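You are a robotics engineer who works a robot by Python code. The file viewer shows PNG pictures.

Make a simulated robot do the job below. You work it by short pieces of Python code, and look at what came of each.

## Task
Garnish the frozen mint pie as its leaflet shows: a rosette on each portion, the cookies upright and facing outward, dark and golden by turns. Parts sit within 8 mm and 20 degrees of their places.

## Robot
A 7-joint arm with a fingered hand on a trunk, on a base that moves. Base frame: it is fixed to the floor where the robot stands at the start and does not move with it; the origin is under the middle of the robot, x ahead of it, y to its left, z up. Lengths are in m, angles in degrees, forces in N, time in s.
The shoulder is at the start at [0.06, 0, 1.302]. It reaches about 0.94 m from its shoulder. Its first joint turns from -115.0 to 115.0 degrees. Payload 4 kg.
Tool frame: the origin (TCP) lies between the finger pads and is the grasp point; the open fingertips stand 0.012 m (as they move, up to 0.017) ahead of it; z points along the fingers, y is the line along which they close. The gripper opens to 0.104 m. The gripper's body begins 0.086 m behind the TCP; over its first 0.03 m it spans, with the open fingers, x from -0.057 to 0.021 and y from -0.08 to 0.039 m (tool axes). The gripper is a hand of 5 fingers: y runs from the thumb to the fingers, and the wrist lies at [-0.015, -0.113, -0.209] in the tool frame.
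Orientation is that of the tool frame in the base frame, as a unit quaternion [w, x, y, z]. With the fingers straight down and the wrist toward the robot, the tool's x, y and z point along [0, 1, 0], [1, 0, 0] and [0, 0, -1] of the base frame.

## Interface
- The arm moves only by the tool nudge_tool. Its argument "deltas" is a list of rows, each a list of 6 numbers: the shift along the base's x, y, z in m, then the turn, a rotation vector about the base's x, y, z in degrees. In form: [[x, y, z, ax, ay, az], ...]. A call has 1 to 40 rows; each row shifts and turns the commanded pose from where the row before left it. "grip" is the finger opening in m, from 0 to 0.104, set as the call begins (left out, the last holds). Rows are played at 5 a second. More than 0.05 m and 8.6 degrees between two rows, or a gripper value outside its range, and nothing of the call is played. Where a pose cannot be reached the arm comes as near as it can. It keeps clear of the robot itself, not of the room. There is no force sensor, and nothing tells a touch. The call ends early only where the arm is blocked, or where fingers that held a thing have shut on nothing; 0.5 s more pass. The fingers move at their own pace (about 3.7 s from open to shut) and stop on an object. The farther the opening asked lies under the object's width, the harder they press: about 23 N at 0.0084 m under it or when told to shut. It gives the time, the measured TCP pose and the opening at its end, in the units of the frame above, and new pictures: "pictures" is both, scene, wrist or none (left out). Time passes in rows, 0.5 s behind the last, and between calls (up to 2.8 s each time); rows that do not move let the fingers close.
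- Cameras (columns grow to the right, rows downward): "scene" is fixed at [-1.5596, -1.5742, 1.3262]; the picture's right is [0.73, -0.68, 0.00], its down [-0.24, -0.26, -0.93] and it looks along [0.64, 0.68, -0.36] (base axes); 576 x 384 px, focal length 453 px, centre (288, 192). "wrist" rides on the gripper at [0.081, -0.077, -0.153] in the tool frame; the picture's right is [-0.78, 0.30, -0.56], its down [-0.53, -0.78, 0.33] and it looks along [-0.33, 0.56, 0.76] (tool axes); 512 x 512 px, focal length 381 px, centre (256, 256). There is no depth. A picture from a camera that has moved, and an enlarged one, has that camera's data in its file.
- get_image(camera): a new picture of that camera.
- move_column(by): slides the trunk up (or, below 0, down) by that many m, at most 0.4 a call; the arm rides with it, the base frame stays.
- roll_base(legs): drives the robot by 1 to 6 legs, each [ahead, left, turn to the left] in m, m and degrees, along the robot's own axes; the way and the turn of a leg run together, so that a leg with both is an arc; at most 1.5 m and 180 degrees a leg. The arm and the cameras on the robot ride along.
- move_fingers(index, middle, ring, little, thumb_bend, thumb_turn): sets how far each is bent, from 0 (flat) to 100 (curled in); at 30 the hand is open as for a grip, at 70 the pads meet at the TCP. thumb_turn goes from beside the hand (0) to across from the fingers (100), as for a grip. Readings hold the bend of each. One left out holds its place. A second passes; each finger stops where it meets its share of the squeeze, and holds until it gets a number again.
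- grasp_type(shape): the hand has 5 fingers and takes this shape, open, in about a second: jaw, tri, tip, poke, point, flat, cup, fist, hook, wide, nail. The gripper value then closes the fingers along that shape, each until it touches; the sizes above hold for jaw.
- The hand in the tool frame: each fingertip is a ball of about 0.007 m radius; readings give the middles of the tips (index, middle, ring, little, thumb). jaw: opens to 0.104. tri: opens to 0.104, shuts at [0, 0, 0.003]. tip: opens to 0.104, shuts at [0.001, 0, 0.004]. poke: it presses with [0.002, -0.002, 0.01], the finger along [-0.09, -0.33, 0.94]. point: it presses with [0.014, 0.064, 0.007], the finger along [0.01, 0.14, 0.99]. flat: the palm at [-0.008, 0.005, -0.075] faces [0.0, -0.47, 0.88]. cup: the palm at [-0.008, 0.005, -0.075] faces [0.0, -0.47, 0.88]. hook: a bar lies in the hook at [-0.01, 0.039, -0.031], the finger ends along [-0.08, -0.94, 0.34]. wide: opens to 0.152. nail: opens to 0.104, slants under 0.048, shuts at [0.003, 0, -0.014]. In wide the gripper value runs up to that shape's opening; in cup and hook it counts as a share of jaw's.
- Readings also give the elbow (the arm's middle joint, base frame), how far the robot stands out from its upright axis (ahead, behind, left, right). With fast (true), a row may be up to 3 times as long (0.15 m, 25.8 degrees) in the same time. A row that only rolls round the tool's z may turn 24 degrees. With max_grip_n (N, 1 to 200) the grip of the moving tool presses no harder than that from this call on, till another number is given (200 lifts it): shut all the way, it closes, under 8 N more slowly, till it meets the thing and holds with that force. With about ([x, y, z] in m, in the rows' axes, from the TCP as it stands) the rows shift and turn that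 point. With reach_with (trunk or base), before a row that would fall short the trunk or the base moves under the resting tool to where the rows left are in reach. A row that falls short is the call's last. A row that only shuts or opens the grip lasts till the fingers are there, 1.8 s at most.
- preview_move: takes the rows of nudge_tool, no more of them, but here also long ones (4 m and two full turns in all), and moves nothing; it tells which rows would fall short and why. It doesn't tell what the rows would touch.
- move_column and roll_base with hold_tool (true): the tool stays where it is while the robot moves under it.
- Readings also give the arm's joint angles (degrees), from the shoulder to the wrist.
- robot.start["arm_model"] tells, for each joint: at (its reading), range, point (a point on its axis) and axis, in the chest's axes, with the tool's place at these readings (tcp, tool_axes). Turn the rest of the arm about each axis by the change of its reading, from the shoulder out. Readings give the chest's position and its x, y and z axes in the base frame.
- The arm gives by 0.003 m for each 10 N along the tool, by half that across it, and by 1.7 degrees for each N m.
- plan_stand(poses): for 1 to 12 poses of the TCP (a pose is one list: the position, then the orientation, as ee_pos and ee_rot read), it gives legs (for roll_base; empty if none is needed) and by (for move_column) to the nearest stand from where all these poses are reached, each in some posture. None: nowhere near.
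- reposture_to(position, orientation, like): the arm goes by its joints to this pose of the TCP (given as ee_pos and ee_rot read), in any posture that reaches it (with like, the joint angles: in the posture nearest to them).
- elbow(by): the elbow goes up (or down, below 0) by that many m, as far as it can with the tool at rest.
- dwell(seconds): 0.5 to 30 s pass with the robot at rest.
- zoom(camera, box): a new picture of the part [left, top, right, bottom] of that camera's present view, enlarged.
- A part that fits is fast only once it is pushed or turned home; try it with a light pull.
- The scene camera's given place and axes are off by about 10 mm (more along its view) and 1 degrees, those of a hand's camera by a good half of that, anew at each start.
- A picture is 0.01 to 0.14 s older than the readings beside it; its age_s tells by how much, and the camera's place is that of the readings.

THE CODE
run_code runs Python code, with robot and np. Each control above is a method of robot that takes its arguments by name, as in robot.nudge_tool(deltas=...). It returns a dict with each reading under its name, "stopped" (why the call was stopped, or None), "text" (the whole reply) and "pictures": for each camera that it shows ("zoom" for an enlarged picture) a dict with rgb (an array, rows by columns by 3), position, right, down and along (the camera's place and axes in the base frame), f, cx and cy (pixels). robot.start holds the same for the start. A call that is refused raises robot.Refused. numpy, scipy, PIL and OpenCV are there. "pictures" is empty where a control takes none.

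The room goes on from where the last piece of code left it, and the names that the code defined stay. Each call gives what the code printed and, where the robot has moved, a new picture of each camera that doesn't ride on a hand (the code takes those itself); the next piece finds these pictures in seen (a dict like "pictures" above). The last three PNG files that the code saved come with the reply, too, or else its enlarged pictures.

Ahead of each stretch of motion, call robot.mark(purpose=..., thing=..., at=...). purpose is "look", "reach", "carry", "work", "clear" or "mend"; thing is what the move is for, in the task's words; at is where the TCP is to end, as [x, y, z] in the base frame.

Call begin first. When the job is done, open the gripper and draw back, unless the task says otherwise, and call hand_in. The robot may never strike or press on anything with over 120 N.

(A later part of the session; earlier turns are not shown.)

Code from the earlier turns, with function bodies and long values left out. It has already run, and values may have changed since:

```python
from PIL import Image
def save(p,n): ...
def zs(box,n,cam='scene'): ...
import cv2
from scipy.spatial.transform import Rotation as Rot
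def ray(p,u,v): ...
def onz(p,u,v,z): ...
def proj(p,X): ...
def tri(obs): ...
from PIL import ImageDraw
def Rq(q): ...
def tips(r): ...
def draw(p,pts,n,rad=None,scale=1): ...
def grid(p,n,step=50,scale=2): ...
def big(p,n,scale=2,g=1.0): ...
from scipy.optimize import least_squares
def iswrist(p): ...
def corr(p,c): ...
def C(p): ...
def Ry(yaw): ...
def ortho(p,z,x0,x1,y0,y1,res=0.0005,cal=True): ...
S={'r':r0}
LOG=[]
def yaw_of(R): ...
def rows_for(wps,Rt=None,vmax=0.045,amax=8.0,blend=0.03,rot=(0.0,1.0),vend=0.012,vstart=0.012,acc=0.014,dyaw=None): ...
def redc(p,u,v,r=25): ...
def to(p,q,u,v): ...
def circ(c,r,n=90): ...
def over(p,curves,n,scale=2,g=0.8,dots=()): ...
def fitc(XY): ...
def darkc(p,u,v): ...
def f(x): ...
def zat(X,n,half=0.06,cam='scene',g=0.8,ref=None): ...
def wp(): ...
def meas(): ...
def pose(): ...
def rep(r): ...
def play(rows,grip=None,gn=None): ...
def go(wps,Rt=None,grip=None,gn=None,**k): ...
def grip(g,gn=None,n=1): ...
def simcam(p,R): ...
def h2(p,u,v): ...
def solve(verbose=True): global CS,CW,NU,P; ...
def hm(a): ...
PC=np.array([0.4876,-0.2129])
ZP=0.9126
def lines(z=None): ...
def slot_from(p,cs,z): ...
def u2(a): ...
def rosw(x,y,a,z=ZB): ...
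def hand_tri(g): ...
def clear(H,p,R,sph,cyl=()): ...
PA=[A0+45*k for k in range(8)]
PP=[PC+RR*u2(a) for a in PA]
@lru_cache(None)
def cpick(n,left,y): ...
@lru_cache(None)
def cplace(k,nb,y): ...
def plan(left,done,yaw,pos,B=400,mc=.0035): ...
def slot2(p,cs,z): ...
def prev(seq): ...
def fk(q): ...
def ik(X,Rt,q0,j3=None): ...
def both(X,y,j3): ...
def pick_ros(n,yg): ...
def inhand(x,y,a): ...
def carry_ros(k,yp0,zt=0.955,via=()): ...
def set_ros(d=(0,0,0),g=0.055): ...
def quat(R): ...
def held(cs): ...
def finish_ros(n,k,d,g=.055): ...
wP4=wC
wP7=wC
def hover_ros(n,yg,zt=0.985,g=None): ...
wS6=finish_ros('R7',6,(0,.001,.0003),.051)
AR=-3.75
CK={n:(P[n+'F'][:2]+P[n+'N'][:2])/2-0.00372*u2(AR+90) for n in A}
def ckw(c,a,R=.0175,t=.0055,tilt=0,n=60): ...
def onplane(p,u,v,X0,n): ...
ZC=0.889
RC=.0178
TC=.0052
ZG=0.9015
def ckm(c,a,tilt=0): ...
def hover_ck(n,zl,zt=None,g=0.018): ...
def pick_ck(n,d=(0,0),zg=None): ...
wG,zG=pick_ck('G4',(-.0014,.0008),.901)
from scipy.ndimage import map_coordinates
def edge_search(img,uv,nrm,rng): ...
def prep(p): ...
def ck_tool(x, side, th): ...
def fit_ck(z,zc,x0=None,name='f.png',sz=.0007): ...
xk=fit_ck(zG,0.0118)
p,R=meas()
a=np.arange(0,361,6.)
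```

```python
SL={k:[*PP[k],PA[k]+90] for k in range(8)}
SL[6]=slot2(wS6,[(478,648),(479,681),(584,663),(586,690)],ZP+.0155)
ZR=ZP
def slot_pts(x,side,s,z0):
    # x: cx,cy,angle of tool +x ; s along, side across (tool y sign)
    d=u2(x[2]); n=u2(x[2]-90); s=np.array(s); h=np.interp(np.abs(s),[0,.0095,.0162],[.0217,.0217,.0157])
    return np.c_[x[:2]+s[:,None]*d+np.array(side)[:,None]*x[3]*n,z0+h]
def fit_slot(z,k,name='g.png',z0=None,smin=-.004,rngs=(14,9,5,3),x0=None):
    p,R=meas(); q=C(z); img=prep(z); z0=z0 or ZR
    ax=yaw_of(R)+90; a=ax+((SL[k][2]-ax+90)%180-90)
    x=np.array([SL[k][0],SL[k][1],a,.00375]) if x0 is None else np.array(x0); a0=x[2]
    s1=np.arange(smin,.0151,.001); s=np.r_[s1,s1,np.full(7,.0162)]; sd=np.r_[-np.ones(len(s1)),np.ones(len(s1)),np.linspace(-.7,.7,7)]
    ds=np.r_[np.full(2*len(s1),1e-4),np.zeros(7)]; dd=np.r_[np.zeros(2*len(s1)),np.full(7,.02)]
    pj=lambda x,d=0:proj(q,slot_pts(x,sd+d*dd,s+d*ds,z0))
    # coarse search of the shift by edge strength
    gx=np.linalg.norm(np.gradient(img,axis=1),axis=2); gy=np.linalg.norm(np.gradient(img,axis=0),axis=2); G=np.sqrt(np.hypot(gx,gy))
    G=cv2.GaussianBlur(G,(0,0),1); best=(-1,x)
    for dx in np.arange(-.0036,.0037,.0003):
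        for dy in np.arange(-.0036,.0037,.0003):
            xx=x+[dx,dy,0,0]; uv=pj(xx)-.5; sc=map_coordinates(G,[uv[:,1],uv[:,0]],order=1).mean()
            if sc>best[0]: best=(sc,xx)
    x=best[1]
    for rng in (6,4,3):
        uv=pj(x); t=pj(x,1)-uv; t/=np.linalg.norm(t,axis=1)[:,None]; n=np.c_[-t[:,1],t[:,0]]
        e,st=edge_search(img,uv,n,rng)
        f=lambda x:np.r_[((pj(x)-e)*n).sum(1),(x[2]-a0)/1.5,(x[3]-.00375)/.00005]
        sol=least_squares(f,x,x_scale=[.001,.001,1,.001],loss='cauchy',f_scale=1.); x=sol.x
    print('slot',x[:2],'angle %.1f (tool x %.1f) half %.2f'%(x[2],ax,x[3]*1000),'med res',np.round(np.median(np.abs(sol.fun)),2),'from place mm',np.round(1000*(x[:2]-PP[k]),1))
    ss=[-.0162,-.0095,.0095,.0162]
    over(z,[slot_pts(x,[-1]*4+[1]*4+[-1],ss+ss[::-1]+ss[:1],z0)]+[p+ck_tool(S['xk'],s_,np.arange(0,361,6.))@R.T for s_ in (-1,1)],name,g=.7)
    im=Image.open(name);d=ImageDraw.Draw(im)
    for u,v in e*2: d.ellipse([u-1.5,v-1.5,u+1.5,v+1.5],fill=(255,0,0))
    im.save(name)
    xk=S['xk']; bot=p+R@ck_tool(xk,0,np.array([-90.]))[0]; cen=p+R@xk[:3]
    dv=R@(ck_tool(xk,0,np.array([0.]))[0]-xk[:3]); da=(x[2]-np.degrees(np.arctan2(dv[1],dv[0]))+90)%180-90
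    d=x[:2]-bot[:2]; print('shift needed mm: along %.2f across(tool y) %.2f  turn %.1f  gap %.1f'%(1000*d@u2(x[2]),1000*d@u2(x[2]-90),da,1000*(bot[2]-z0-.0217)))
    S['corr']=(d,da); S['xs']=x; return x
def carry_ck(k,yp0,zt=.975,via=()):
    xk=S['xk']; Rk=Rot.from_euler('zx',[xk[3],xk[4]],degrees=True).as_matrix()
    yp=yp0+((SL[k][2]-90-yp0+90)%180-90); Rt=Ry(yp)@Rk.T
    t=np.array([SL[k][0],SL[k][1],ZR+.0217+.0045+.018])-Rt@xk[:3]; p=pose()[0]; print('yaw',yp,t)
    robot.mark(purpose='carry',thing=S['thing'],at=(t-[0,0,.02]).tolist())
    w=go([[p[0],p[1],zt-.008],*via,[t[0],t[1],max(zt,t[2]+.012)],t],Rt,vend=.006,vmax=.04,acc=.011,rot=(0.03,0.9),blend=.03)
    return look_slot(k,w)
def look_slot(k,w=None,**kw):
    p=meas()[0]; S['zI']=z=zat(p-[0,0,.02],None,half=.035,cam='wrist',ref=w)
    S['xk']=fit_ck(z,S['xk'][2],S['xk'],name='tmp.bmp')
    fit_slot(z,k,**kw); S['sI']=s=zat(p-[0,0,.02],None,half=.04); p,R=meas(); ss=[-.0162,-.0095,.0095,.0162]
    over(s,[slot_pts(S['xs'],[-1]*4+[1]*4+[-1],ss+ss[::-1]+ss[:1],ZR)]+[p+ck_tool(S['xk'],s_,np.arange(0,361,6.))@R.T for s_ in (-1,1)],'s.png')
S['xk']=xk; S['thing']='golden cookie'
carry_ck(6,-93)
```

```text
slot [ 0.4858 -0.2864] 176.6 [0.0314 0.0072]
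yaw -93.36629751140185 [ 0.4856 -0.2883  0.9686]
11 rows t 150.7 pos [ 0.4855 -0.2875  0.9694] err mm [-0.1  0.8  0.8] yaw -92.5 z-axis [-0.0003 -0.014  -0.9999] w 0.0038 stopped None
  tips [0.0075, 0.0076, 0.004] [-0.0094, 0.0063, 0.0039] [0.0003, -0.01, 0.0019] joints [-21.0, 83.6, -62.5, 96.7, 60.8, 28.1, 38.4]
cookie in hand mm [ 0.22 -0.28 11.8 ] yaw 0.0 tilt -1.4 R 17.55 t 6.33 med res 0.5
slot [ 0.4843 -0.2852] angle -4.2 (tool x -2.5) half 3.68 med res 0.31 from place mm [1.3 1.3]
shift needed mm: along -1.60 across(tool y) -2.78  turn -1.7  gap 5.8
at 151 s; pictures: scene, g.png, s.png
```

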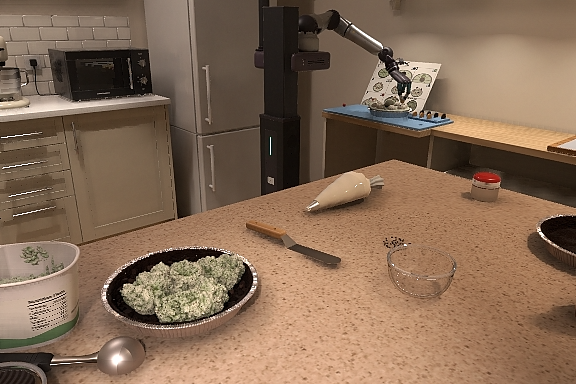

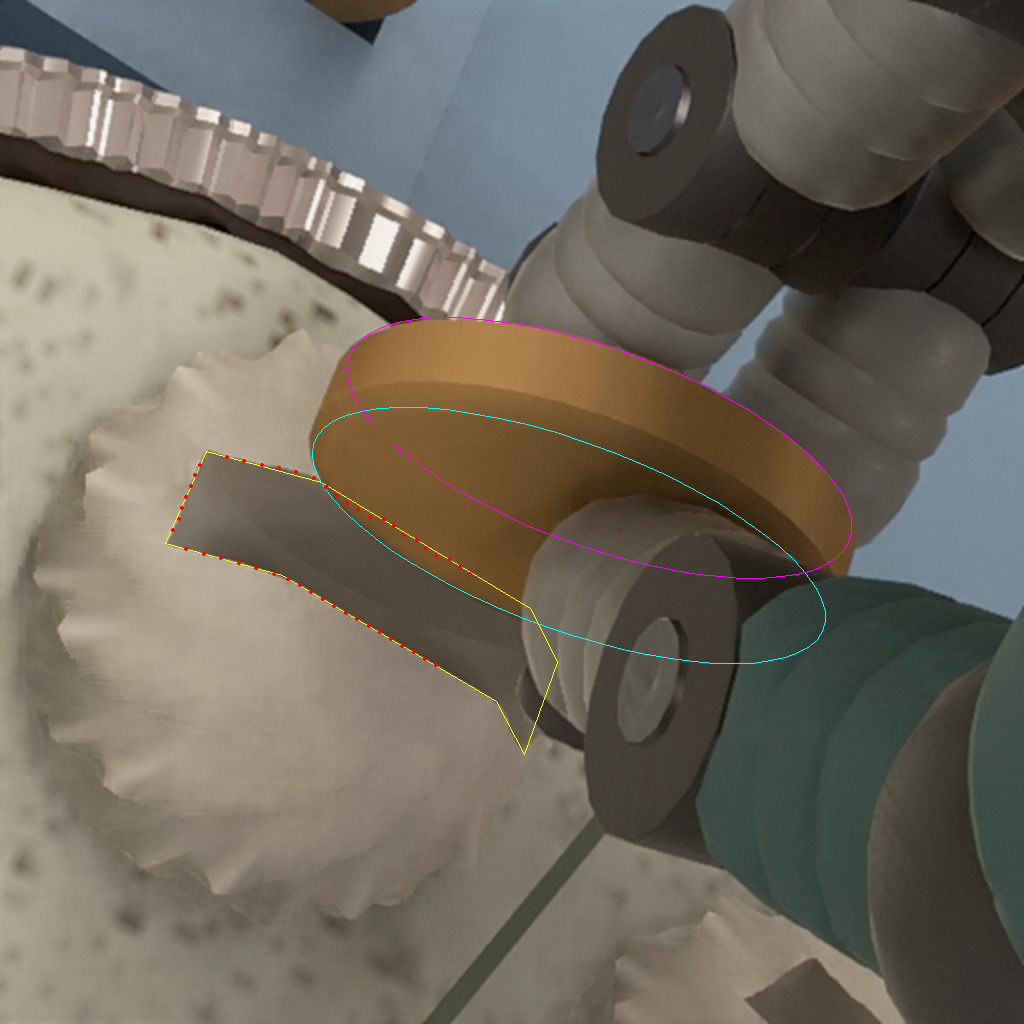

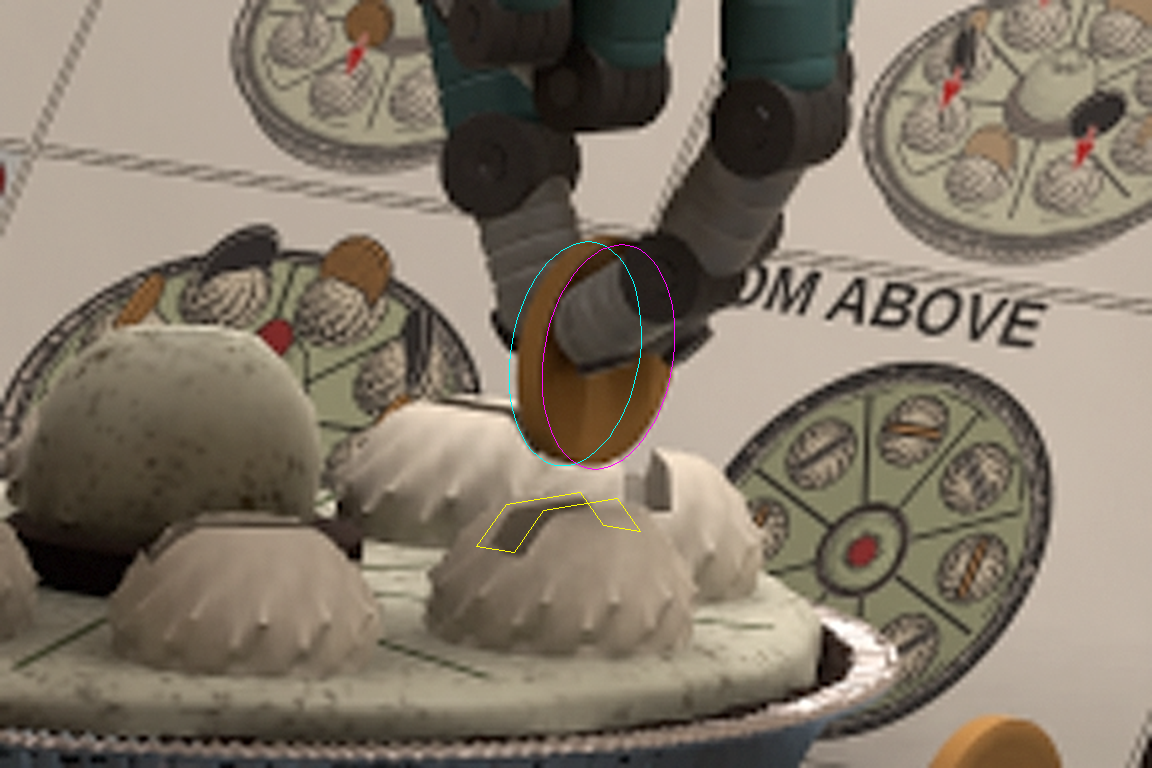

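```python
def fit_ck(z,zc,x0=None,name='f.png',sz=.0007):
    p,R=meas(); q=C(z); img=prep(z)
    x=np.array([0,-.001,zc,0,0,.01814,.0045]) if x0 is None else np.r_[x0[:5],.01814,.0045]
    t1=np.arange(-60,135,4.); t2=np.arange(-5,135,4.)
    th=np.r_[t1,t2]; sd=np.r_[-np.ones(len(t1)),np.ones(len(t2))]
    pj=lambda x,d=0:proj(q,p+ck_tool(x,sd,th+d)@R.T)
    gx=np.linalg.norm(np.gradient(img,axis=1),axis=2); gy=np.linalg.norm(np.gradient(img,axis=0),axis=2); G=cv2.GaussianBlur(np.sqrt(np.hypot(gx,gy)),(0,0),1); best=(-1,x)
    for dx in np.arange(-.002,.0021,.0005):
        for dy in np.arange(-.003,.0031,.00025):
            for dt in (-4,-2,0,2,4):
                for da in (-2,0,2):
                    xx=x+[dx,dy,0,da,dt,0,0]; uv=pj(xx)-.5; sc=map_coordinates(G,[uv[:,1],uv[:,0]],order=1).mean()
                    if sc>best[0]: best=(sc,xx)
    x=best[1]
    for rng in (5,4,2.5):
        uv=pj(x); t=pj(x,.5)-uv; t/=np.linalg.norm(t,axis=1)[:,None]; n=np.c_[-t[:,1],t[:,0]]
        e,st=edge_search(img,uv,n,rng)
        f=lambda x:np.r_[((pj(x)-e)*n).sum(1)/1.0,(x[2]-zc)/sz*3,(x[5]-.01814)/.0001,(x[6]-.0045)/.00005]
        s=least_squares(f,x,x_scale=[.001,.001,.001,1,1,.001,.001],loss='cauchy',f_scale=.7); x=s.x
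    print('cookie in hand mm',np.round(x[:3]*1000,2),'yaw %.1f tilt %.1f R %.2f t %.2f'%(x[3],x[4],x[5]*1000,x[6]*1000),'med res',np.round(np.median(np.abs(s.fun)),2))
    a=np.arange(0,361,6.)
    over(z,[p+ck_tool(x,s_,a)@R.T for s_ in (-1,1)],name,g=.6); return x
S['xk']=xk; look_slot(6)
```

```text
cookie in hand mm [ 0.17 -0.33 11.82] yaw 1.1 tilt 1.2 R 18.08 t 4.48 med res 0.06
slot [ 0.4843 -0.2852] angle -4.2 (tool x -2.5) half 3.70 med res 0.33 from place mm [1.3 1.3]
shift needed mm: along -1.53 across(tool y) -1.89  turn -0.6  gap 5.2
at 151 s; pictures: g.png, s.png
```

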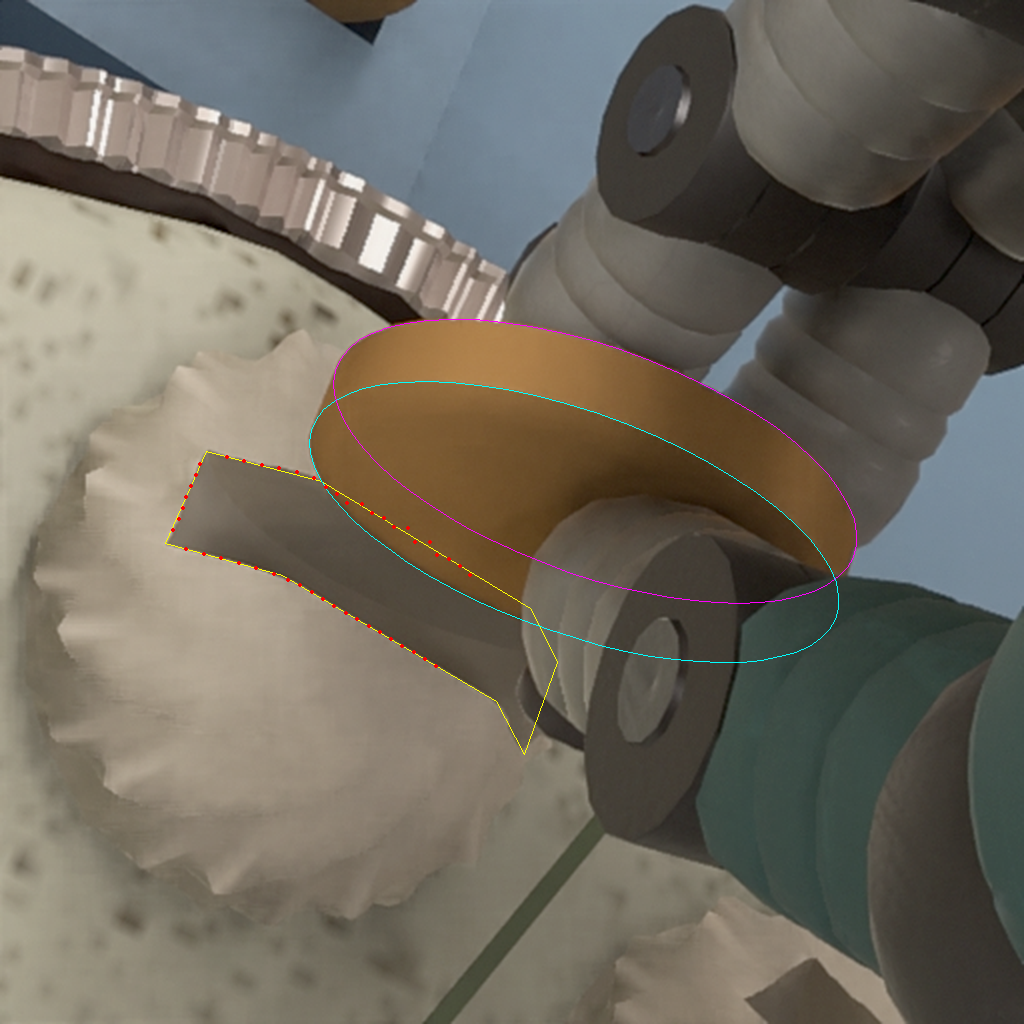

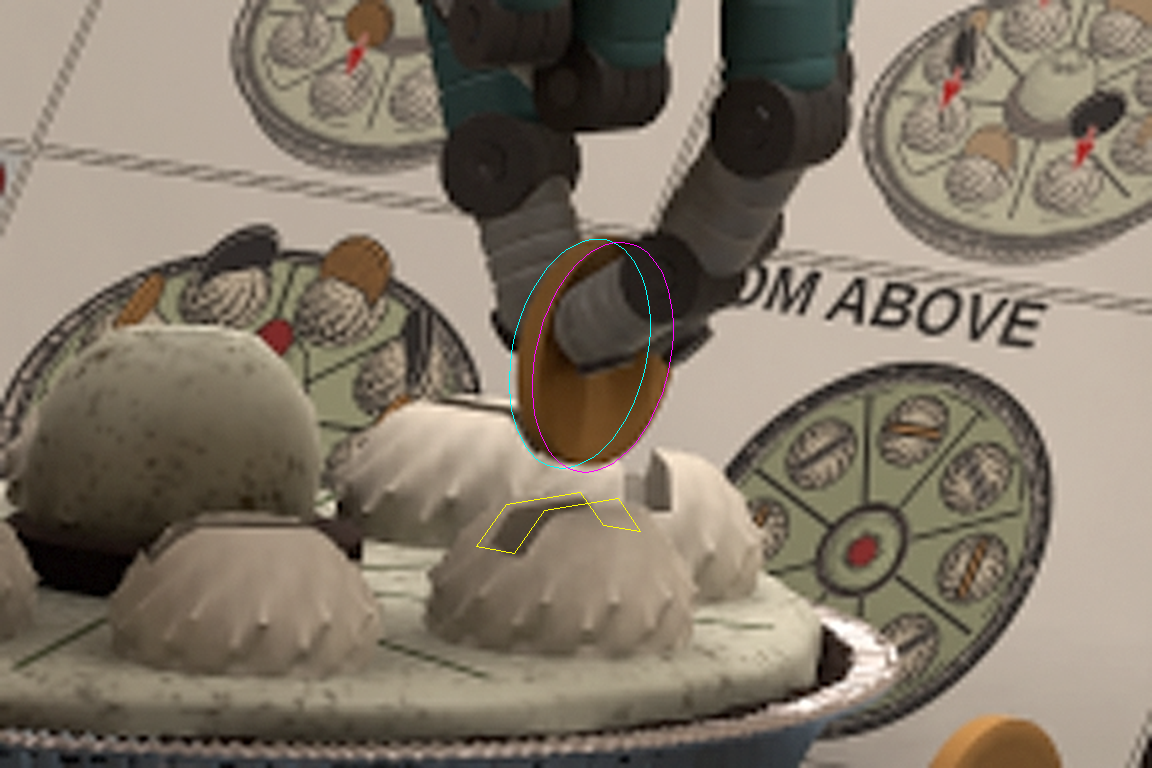

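```python
ZR=ZP-.0004; S['xk'][2]=.0110
look_slot(6)
def adjust(k,dz,gain=1.0,n=2):
    d,da=S['corr']
    w=play([[float(gain*d[0]/n),float(gain*d[1]/n),float(dz/n),0,0,float(da/n)]]*n); look_slot(k,w)
adjust(6,-.004)
```

```text
cookie in hand mm [ 0.6  -0.68 11.03] yaw 1.1 tilt 1.2 R 17.97 t 4.47 med res 0.02
slot [ 0.4842 -0.2853] angle -4.2 (tool x -2.5) half 3.66 med res 0.34 from place mm [1.1 1.1]
shift needed mm: along -2.08 across(tool y) -1.39  turn -0.6  gap 6.5
2 rows t 151.4 pos [ 0.4842 -0.2864  0.9649] err mm [0.6 0.3 0.3] yaw -93.1 z-axis [-0.0024 -0.0159 -0.9999] w 0.0038 stopped None
  tips [0.0075, 0.0076, 0.004] [-0.0094, 0.0063, 0.0039] [0.0003, -0.01, 0.0019] joints [-21.1, 84.2, -62.3, 96.7, 60.9, 28.1, 39.1]
cookie in hand mm [ 1.63 -0.42 11.05] yaw 1.0 tilt 1.5 R 18.00 t 4.48 med res 0.03
slot [ 0.486  -0.2855] angle -4.0 (tool x -3.1) half 3.75 med res 0.46 from place mm [3. 1.]
shift needed mm: along 0.19 across(tool y) -0.63  turn 0.2  gap 1.9
at 151 s; pictures: scene, g.png, s.png
```

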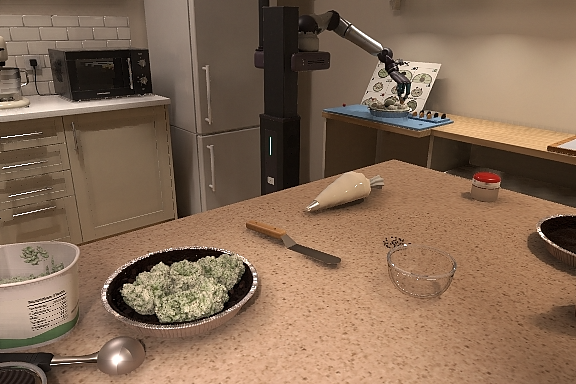

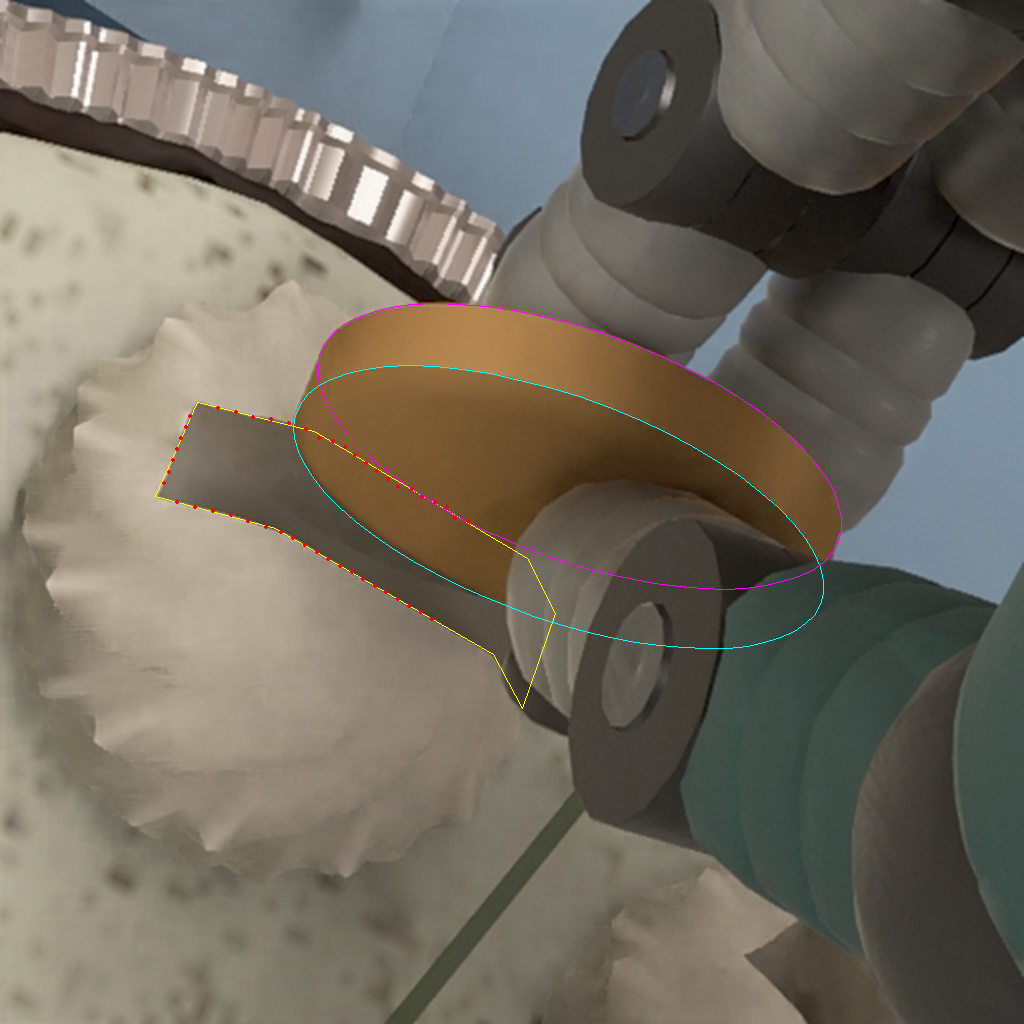

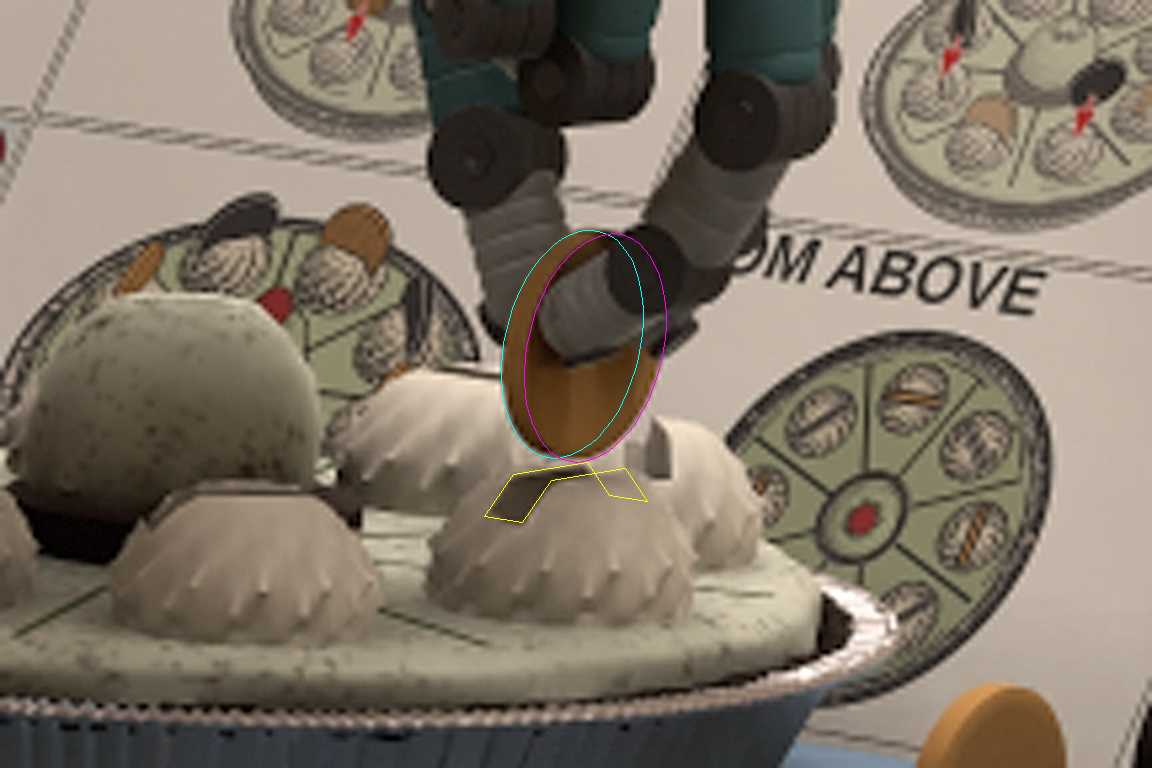

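```python
def insert(k,gap,depth=.0145):
    d,da=S['corr']; tot=gap+depth; z1=min(gap*.6,.002)
    rows=[[float(d[0]),float(d[1]),-z1,0,0,float(da)]]+[[0,0,-(tot-z1)/4,0,0,0]]*4
    w=play(rows); look_slot(k,w,smin=.004)
insert(6,.002)
```

```text
5 rows t 152.9 pos [ 0.4836 -0.2857  0.9488] err mm [-0.2  0.4  0.7] yaw -93.1 z-axis [-0.0004 -0.016  -0.9999] w 0.0038 stopped None
  tips [0.0075, 0.0076, 0.004] [-0.0094, 0.0063, 0.0039] [0.0003, -0.01, 0.0019] joints [-20.7, 85.8, -60.9, 95.7, 61.5, 27.0, 40.1]
cookie in hand mm [ 1.94 -0.94 11.05] yaw 1.1 tilt 2.3 R 18.30 t 4.48 med res 0.23
slot [ 0.4853 -0.2857] angle -4.0 (tool x -3.1) half 3.86 med res 0.5 from place mm [2.2 0.8]
shift needed mm: along -0.29 across(tool y) 1.10  turn 0.2  gap -14.5
at 153 s; pictures: scene, g.png, s.png
```

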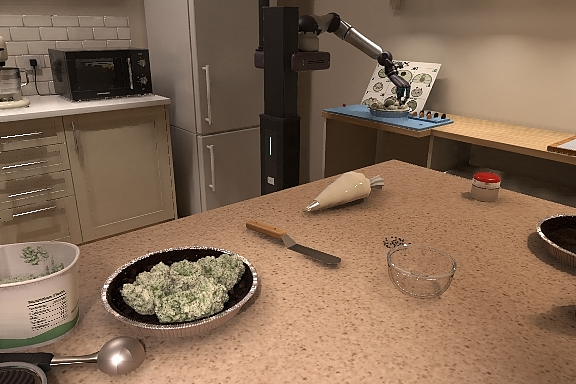

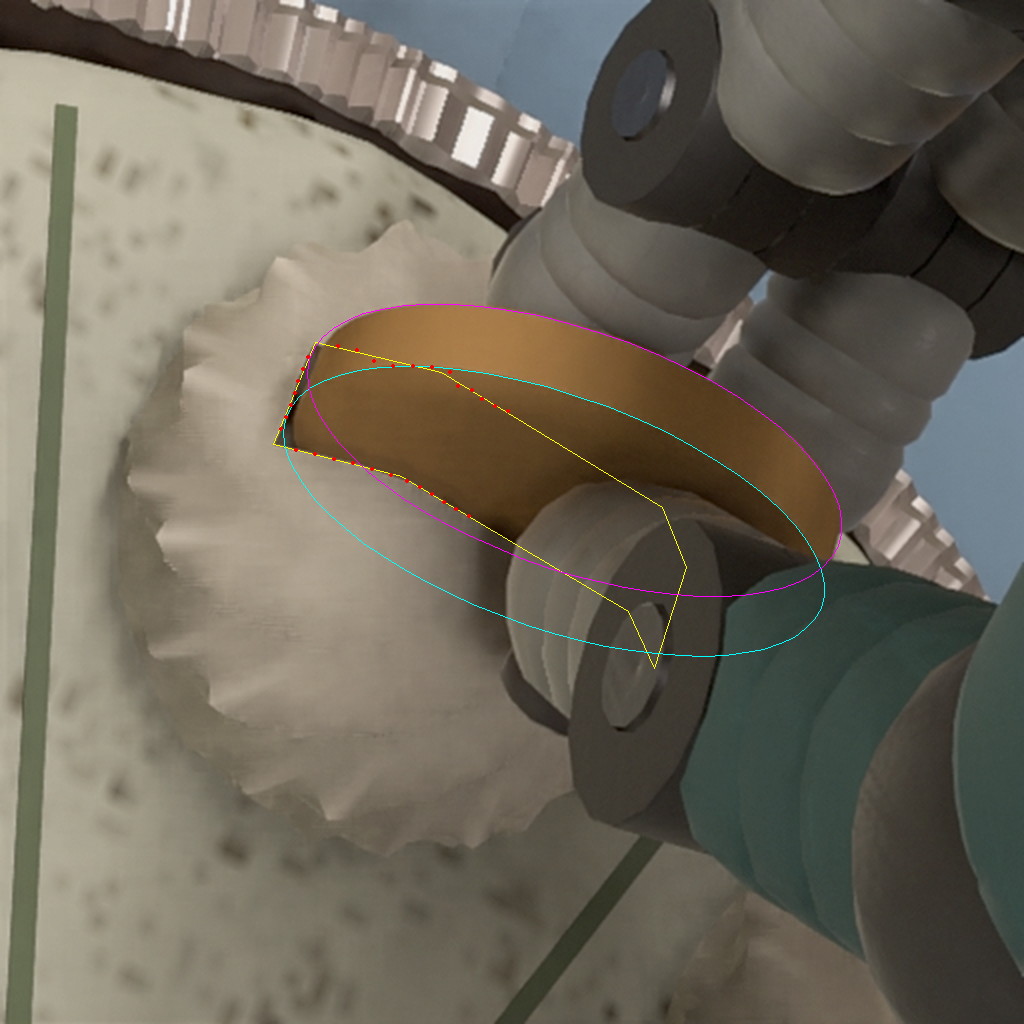

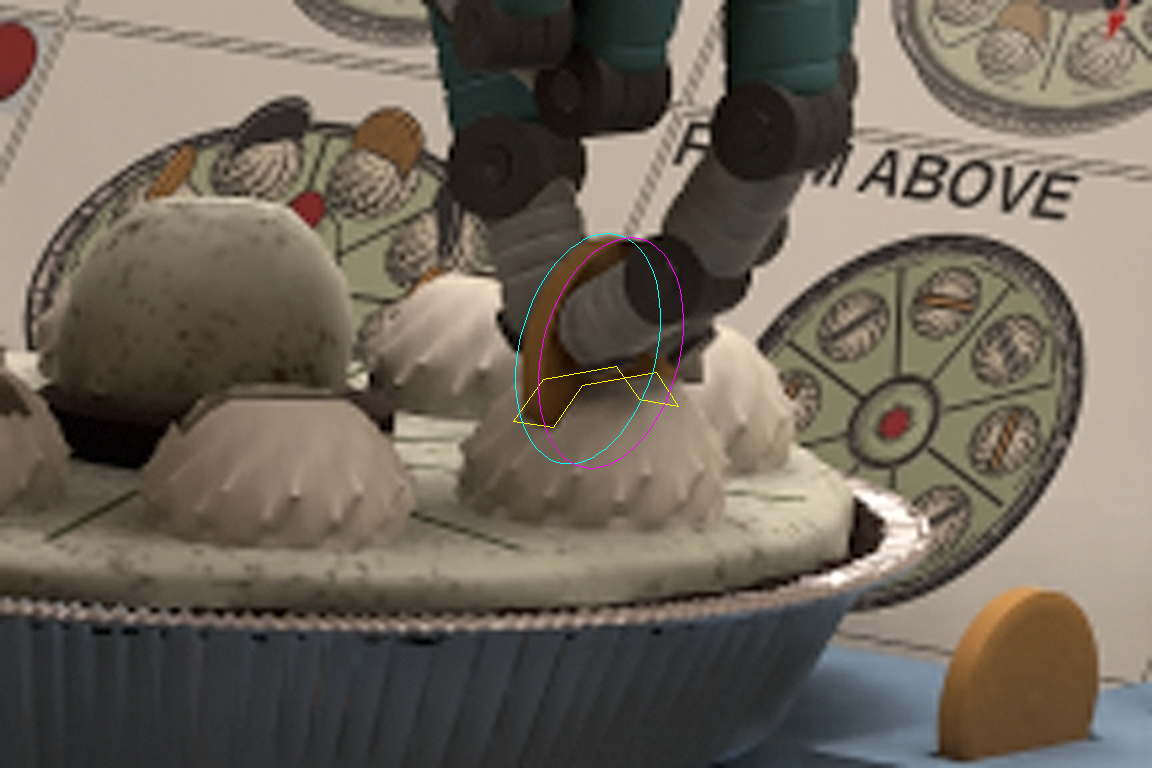

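```python
offs=[];rots=[]
for r in LOG:
    if r.get('pictures') and 'wrist' in r['pictures']:
        w_=r['pictures']['wrist']; R_=Rq(r['ee_rot']); M=np.stack([w_['right'],w_['down'],w_['along']],1)
        offs.append(R_.T@(w_['position']-r['ee_pos'])); rots.append(R_.T@M)
offs=np.array(offs); rm=Rot.from_matrix(np.array(rots)); CO=offs.mean(0); CM=rm.mean().as_matrix()
print(CO,offs.std(0),np.degrees((rm*rm.mean().inv()).as_rotvec().std(0)))
def release_ck():
    robot.mark(purpose='clear',thing=S['thing'],at=(pose()[0]+[0,0,.03]).tolist())
    w=grip(0.018); S['zRel']=zat(meas()[0]-[0,0,.02],'r.png',half=.035,cam='wrist',ref=w)
def hover_ck(n,zl=.982,d=(0,0)):
    p=pose()[0]; c=CK[n]+np.array(d)
    robot.mark(purpose='reach',thing=('golden' if n[0]=='G' else 'dark')+' cookie',at=[*map(float,c),ZG])
    w=go([[p[0],p[1],zl],[*c,zl-.004],[*c,0.927]],Ry(AR-90),blend=.03,rot=(0.1,0.85),vend=.008,vstart=.008,acc=.012)
    z=zat([*c,.893],None,half=.04,cam='wrist',ref=w); over(z,ckw([*CK[n],ZC],AR,.018,.0045),'h.png',g=.7)
    zat([*PC,.93],'s.png',half=.085)
    return w,z
release_ck()
wH,zH=hover_ck('G3',d=(-.001,.0005))
```

```text
[ 0.0808 -0.0767 -0.1518] [0.0009 0.0009 0.0008] [0.0678 0.0863 0.0785]
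1 rows t 154.4 pos [ 0.4834 -0.2857  0.9486] err mm [-0.4  0.4  0.5] yaw -93.1 z-axis [-0.0024 -0.0159 -0.9999] w 0.0193 stopped None
  tips [0.009, 0.0162, 0.0043] [-0.0091, 0.0157, 0.004] [-0.0005, -0.0171, 0.0024] joints [-20.6, 85.8, -60.9, 95.7, 61.5, 27.0, 40.1]
10 rows t 157.7 pos [ 0.4939 -0.4411  0.9274] err mm [ 0.  -0.2  0.4] yaw -93.6 z-axis [ 0.0021  0.0019 -1.    ] w 0.0193 stopped None
  tips [0.009, 0.0162, 0.0043] [-0.0091, 0.0157, 0.004] [-0.0005, -0.0171, 0.0024] joints [4.3, 90.4, -61.1, 73.6, 59.5, 28.4, 34.0]
at 158 s; pictures: scene, r.png, h.png, s.png
```

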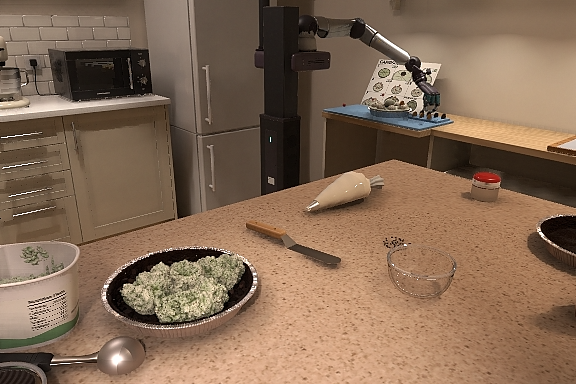

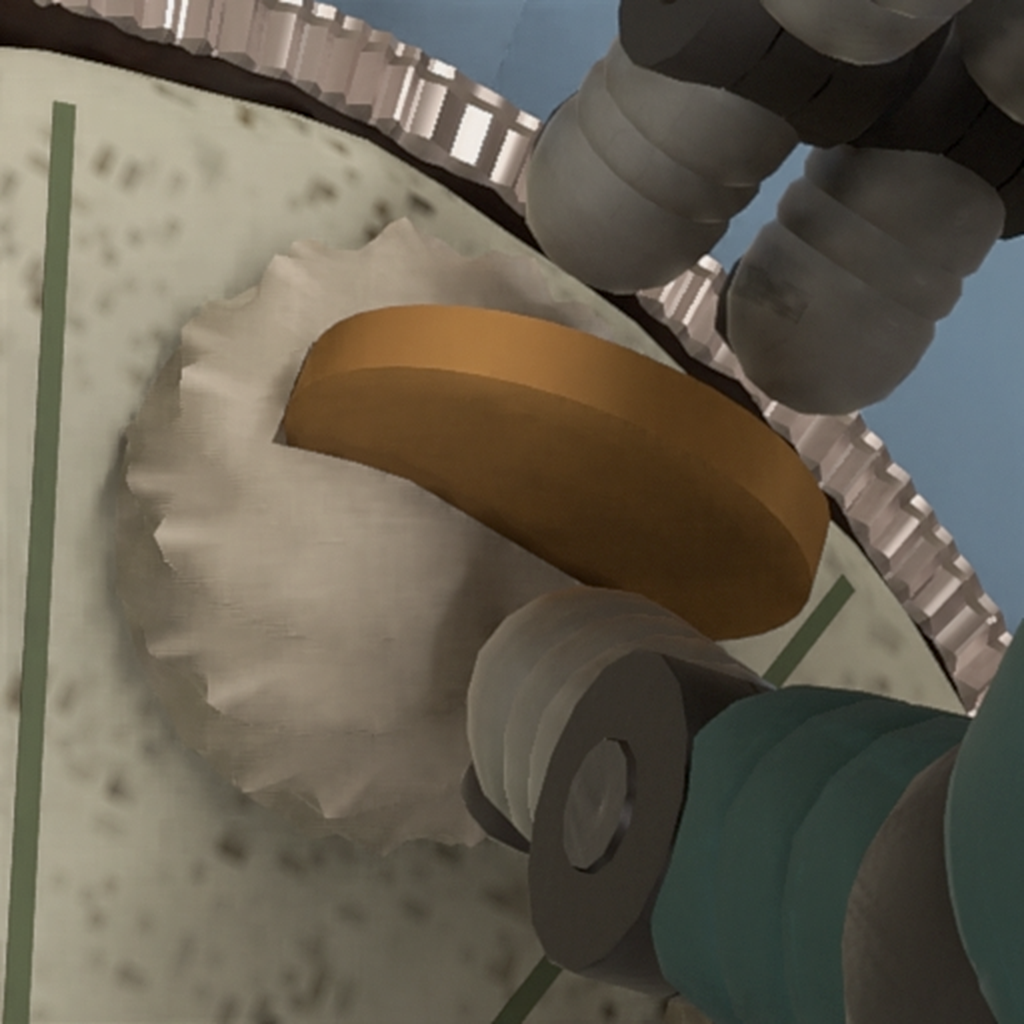

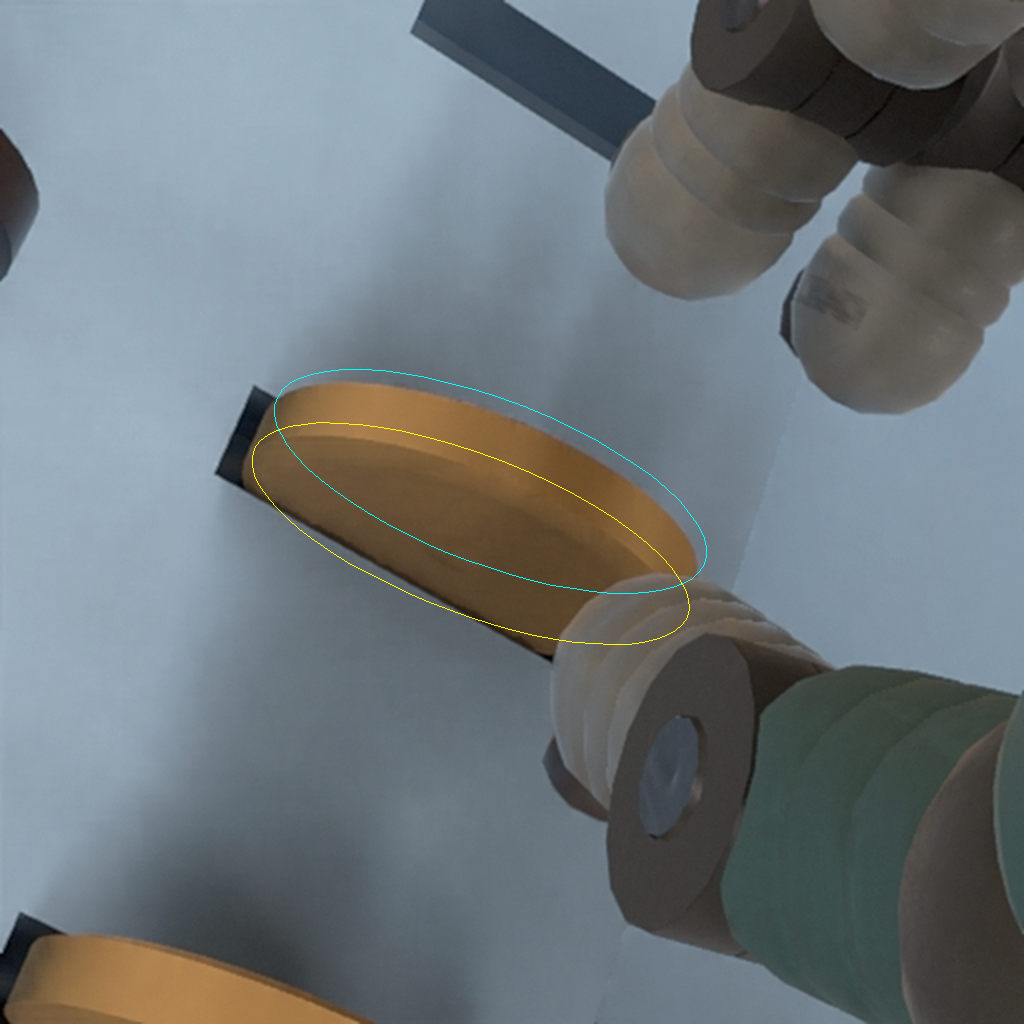

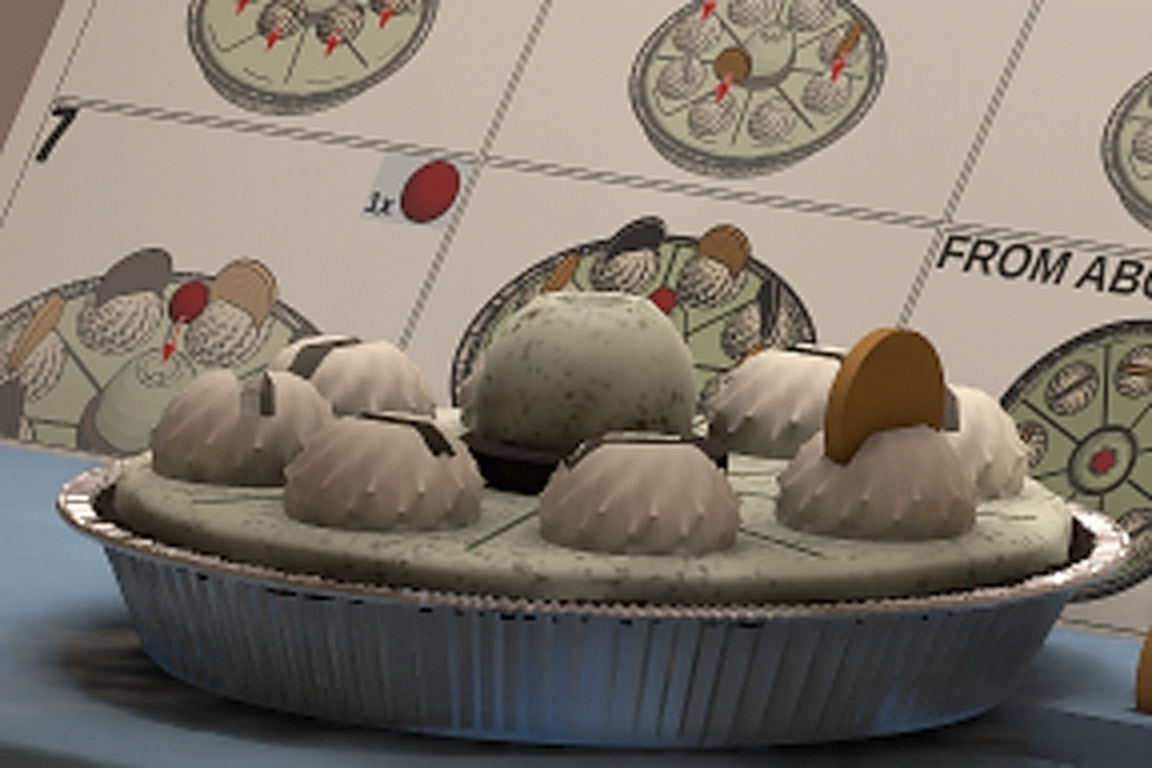

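```python
def meas():
    r=S['r']; p,R=np.array(r['ee_pos']),Rq(r['ee_rot'])
    if r.get('pictures') and 'wrist' in r['pictures']:
        w_=r['pictures']['wrist']; M=np.stack([w_['right'],w_['down'],w_['along']],1)
        R2=Rot.from_matrix(M@CM.T).as_matrix(); R=Rot.from_matrix(np.array([R,R2])).mean().as_matrix()
        p=(p+w_['position']-R@CO)/2
    return p,R
def fuse(z):
    p,R=meas(); q=dict(z); q['position']=p+R@CO; q['right'],q['down'],q['along']=(R@CM).T; return q
_zat=zat
def zat(X,n,half=0.06,cam='scene',g=0.8,ref=None):
    z=_zat(X,n,half,cam,g,ref); return fuse(z) if cam=='wrist' else z
def fit_ck(z,zc,x0=None,name='f.png',sz=.0015):
    p,R=meas(); q=C(z); img=prep(z)
    x=np.array([0,-.001,zc,0,0,.018,.0045]) if x0 is None else np.r_[x0[:5],.018,.0045]
    t1=np.arange(-60,135,4.); t2=np.arange(-5,135,4.)
    th=np.r_[t1,t2]; sd=np.r_[-np.ones(len(t1)),np.ones(len(t2))]
    pj=lambda x,d=0:proj(q,p+ck_tool(x,sd,th+d)@R.T)
    gx=np.linalg.norm(np.gradient(img,axis=1),axis=2); gy=np.linalg.norm(np.gradient(img,axis=0),axis=2); G=cv2.GaussianBlur(np.sqrt(np.hypot(gx,gy)),(0,0),1); best=(-1,x)
    for dx in np.arange(-.003,.0031,.0005):
        for dy in np.arange(-.003,.0031,.00025):
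            for dt in (-4,-2,0,2,4):
                for da in (-2,0,2):
                    xx=x+[dx,dy,0,da,dt,0,0]; uv=pj(xx)-.5; sc=map_coordinates(G,[uv[:,1],uv[:,0]],order=1).mean()
                    if sc>best[0]: best=(sc,xx)
    x=best[1]
    for rng in (5,4,2.5):
        uv=pj(x); t=pj(x,.5)-uv; t/=np.linalg.norm(t,axis=1)[:,None]; n=np.c_[-t[:,1],t[:,0]]
        e,st=edge_search(img,uv,n,rng)
        f=lambda x:np.r_[((pj(x)-e)*n).sum(1)/1.0,(x[2]-zc)/sz*.3,(x[5]-.018)/.00005,(x[6]-.0045)/.00005]
        s=least_squares(f,x,x_scale=[.001,.001,.001,1,1,.001,.001],loss='cauchy',f_scale=.7); x=s.x
    print('cookie in hand mm',np.round(x[:3]*1000,2),'yaw %.1f tilt %.1f R %.2f t %.2f'%(x[3],x[4],x[5]*1000,x[6]*1000),'med res',np.round(np.median(np.abs(s.fun)),2))
    a=np.arange(0,361,6.)
    over(z,[p+ck_tool(x,s_,a)@R.T for s_ in (-1,1)],name,g=.6); return x
SL[2]=slot2(wP4,[(2,463),(38,446),(121,587),(87,608)],ZR+.0157)
SL[3]=slot2(wP4,[(203,682),(197,719),(350,712),(350,748)],ZR+.0157)
SL[0]=slot2(wP7,[(267,499),(263,529),(398,535),(396,563)],ZR+.0157)
SL[1]=slot2(wP4,[(63,217),(97,232),(32,347),(-3,333)],ZR+.0157)
SL[7]=slot2(wS6,[(260,811),(286,838),(404,718),(382,697)],ZR+.0157)
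print({k:(np.round(1000*(np.array(SL[k][:2])-PP[k]),1).tolist(),round(float((SL[k][2]-PA[k])%180-90),1)) for k in SL})
def take_ck(n,k,d=(0,0),zg=.901):
    S['k']=k; S['thing']=('golden' if n[0]=='G' else 'dark')+' cookie'
    w,z=pick_ck(n,d,zg); S['xk']=fit_ck(z,S['zg']-ZC-.0007,name='h.png')
take_ck('G3',2,(0,.0007))
```

```text
slot [ 0.4931 -0.1403] 176.4 [0.0311 0.0068]
slot [ 0.4402 -0.1539] 42.6 [0.0311 0.0071]
slot [ 0.5614 -0.218 ] 87.1 [0.0318 0.0071]
slot [ 0.5408 -0.1643] 130.1 [0.0324 0.0064]
slot [ 0.5353 -0.2668] 40.8 [0.0324 0.0068]
{0: ([0.3, -0.5], 0.7), 1: ([-2.1, -0.1], -1.3), 2: ([0.9, -1.0], -0.1), 3: ([1.3, 3.7], 1.2), 4: ([0.0, 0.0], 0.0), 5: ([0.0, 0.0], 0.0), 6: ([2.8, 0.0], 0.2), 7: ([-1.1, 1.4], -0.7)}
3 rows t 158.7 pos [ 0.4947 -0.4412  0.9014] err mm [-0.2 -0.5  0.4] yaw -93.6 z-axis [ 0.0023  0.0021 -1.    ] w 0.0193 stopped None
  tips [0.009, 0.0162, 0.0043] [-0.0091, 0.0157, 0.004] [-0.0005, -0.0171, 0.0024] joints [4.4, 94.0, -61.8, 71.6, 62.1, 28.3, 34.7]
1 rows t 160.4 pos [ 0.4945 -0.4413  0.9011] err mm [-0.4 -0.6  0.1] yaw -93.6 z-axis [ 0.0022  0.002  -1.    ] w 0.0021 stopped None
  tips [0.0081, 0.0087, 0.0036] [-0.009, 0.0082, 0.0037] [-0.0004, -0.0093, 0.0036] joints [4.4, 94.0, -61.8, 71.6, 62.1, 28.3, 34.7]
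3 rows t 161.6 pos [ 0.4949 -0.4406  0.9291] err mm [0.  0.1 0.1] yaw -93.6 z-axis [ 0.0021  0.0022 -1.    ] w 0.0017 stopped None
  tips [0.0081, 0.0087, 0.0036] [-0.0097, 0.0069, 0.004] [-0.0004, -0.0093, 0.0036] joints [3.7, 90.6, -62.2, 74.0, 61.0, 29.3, 33.1]
cookie in hand mm [-0.25 -0.89 11.64] yaw 0.8 tilt 1.3 R 18.00 t 4.47 med res 0.06
at 162 s; pictures: scene, s.png, h.png
```

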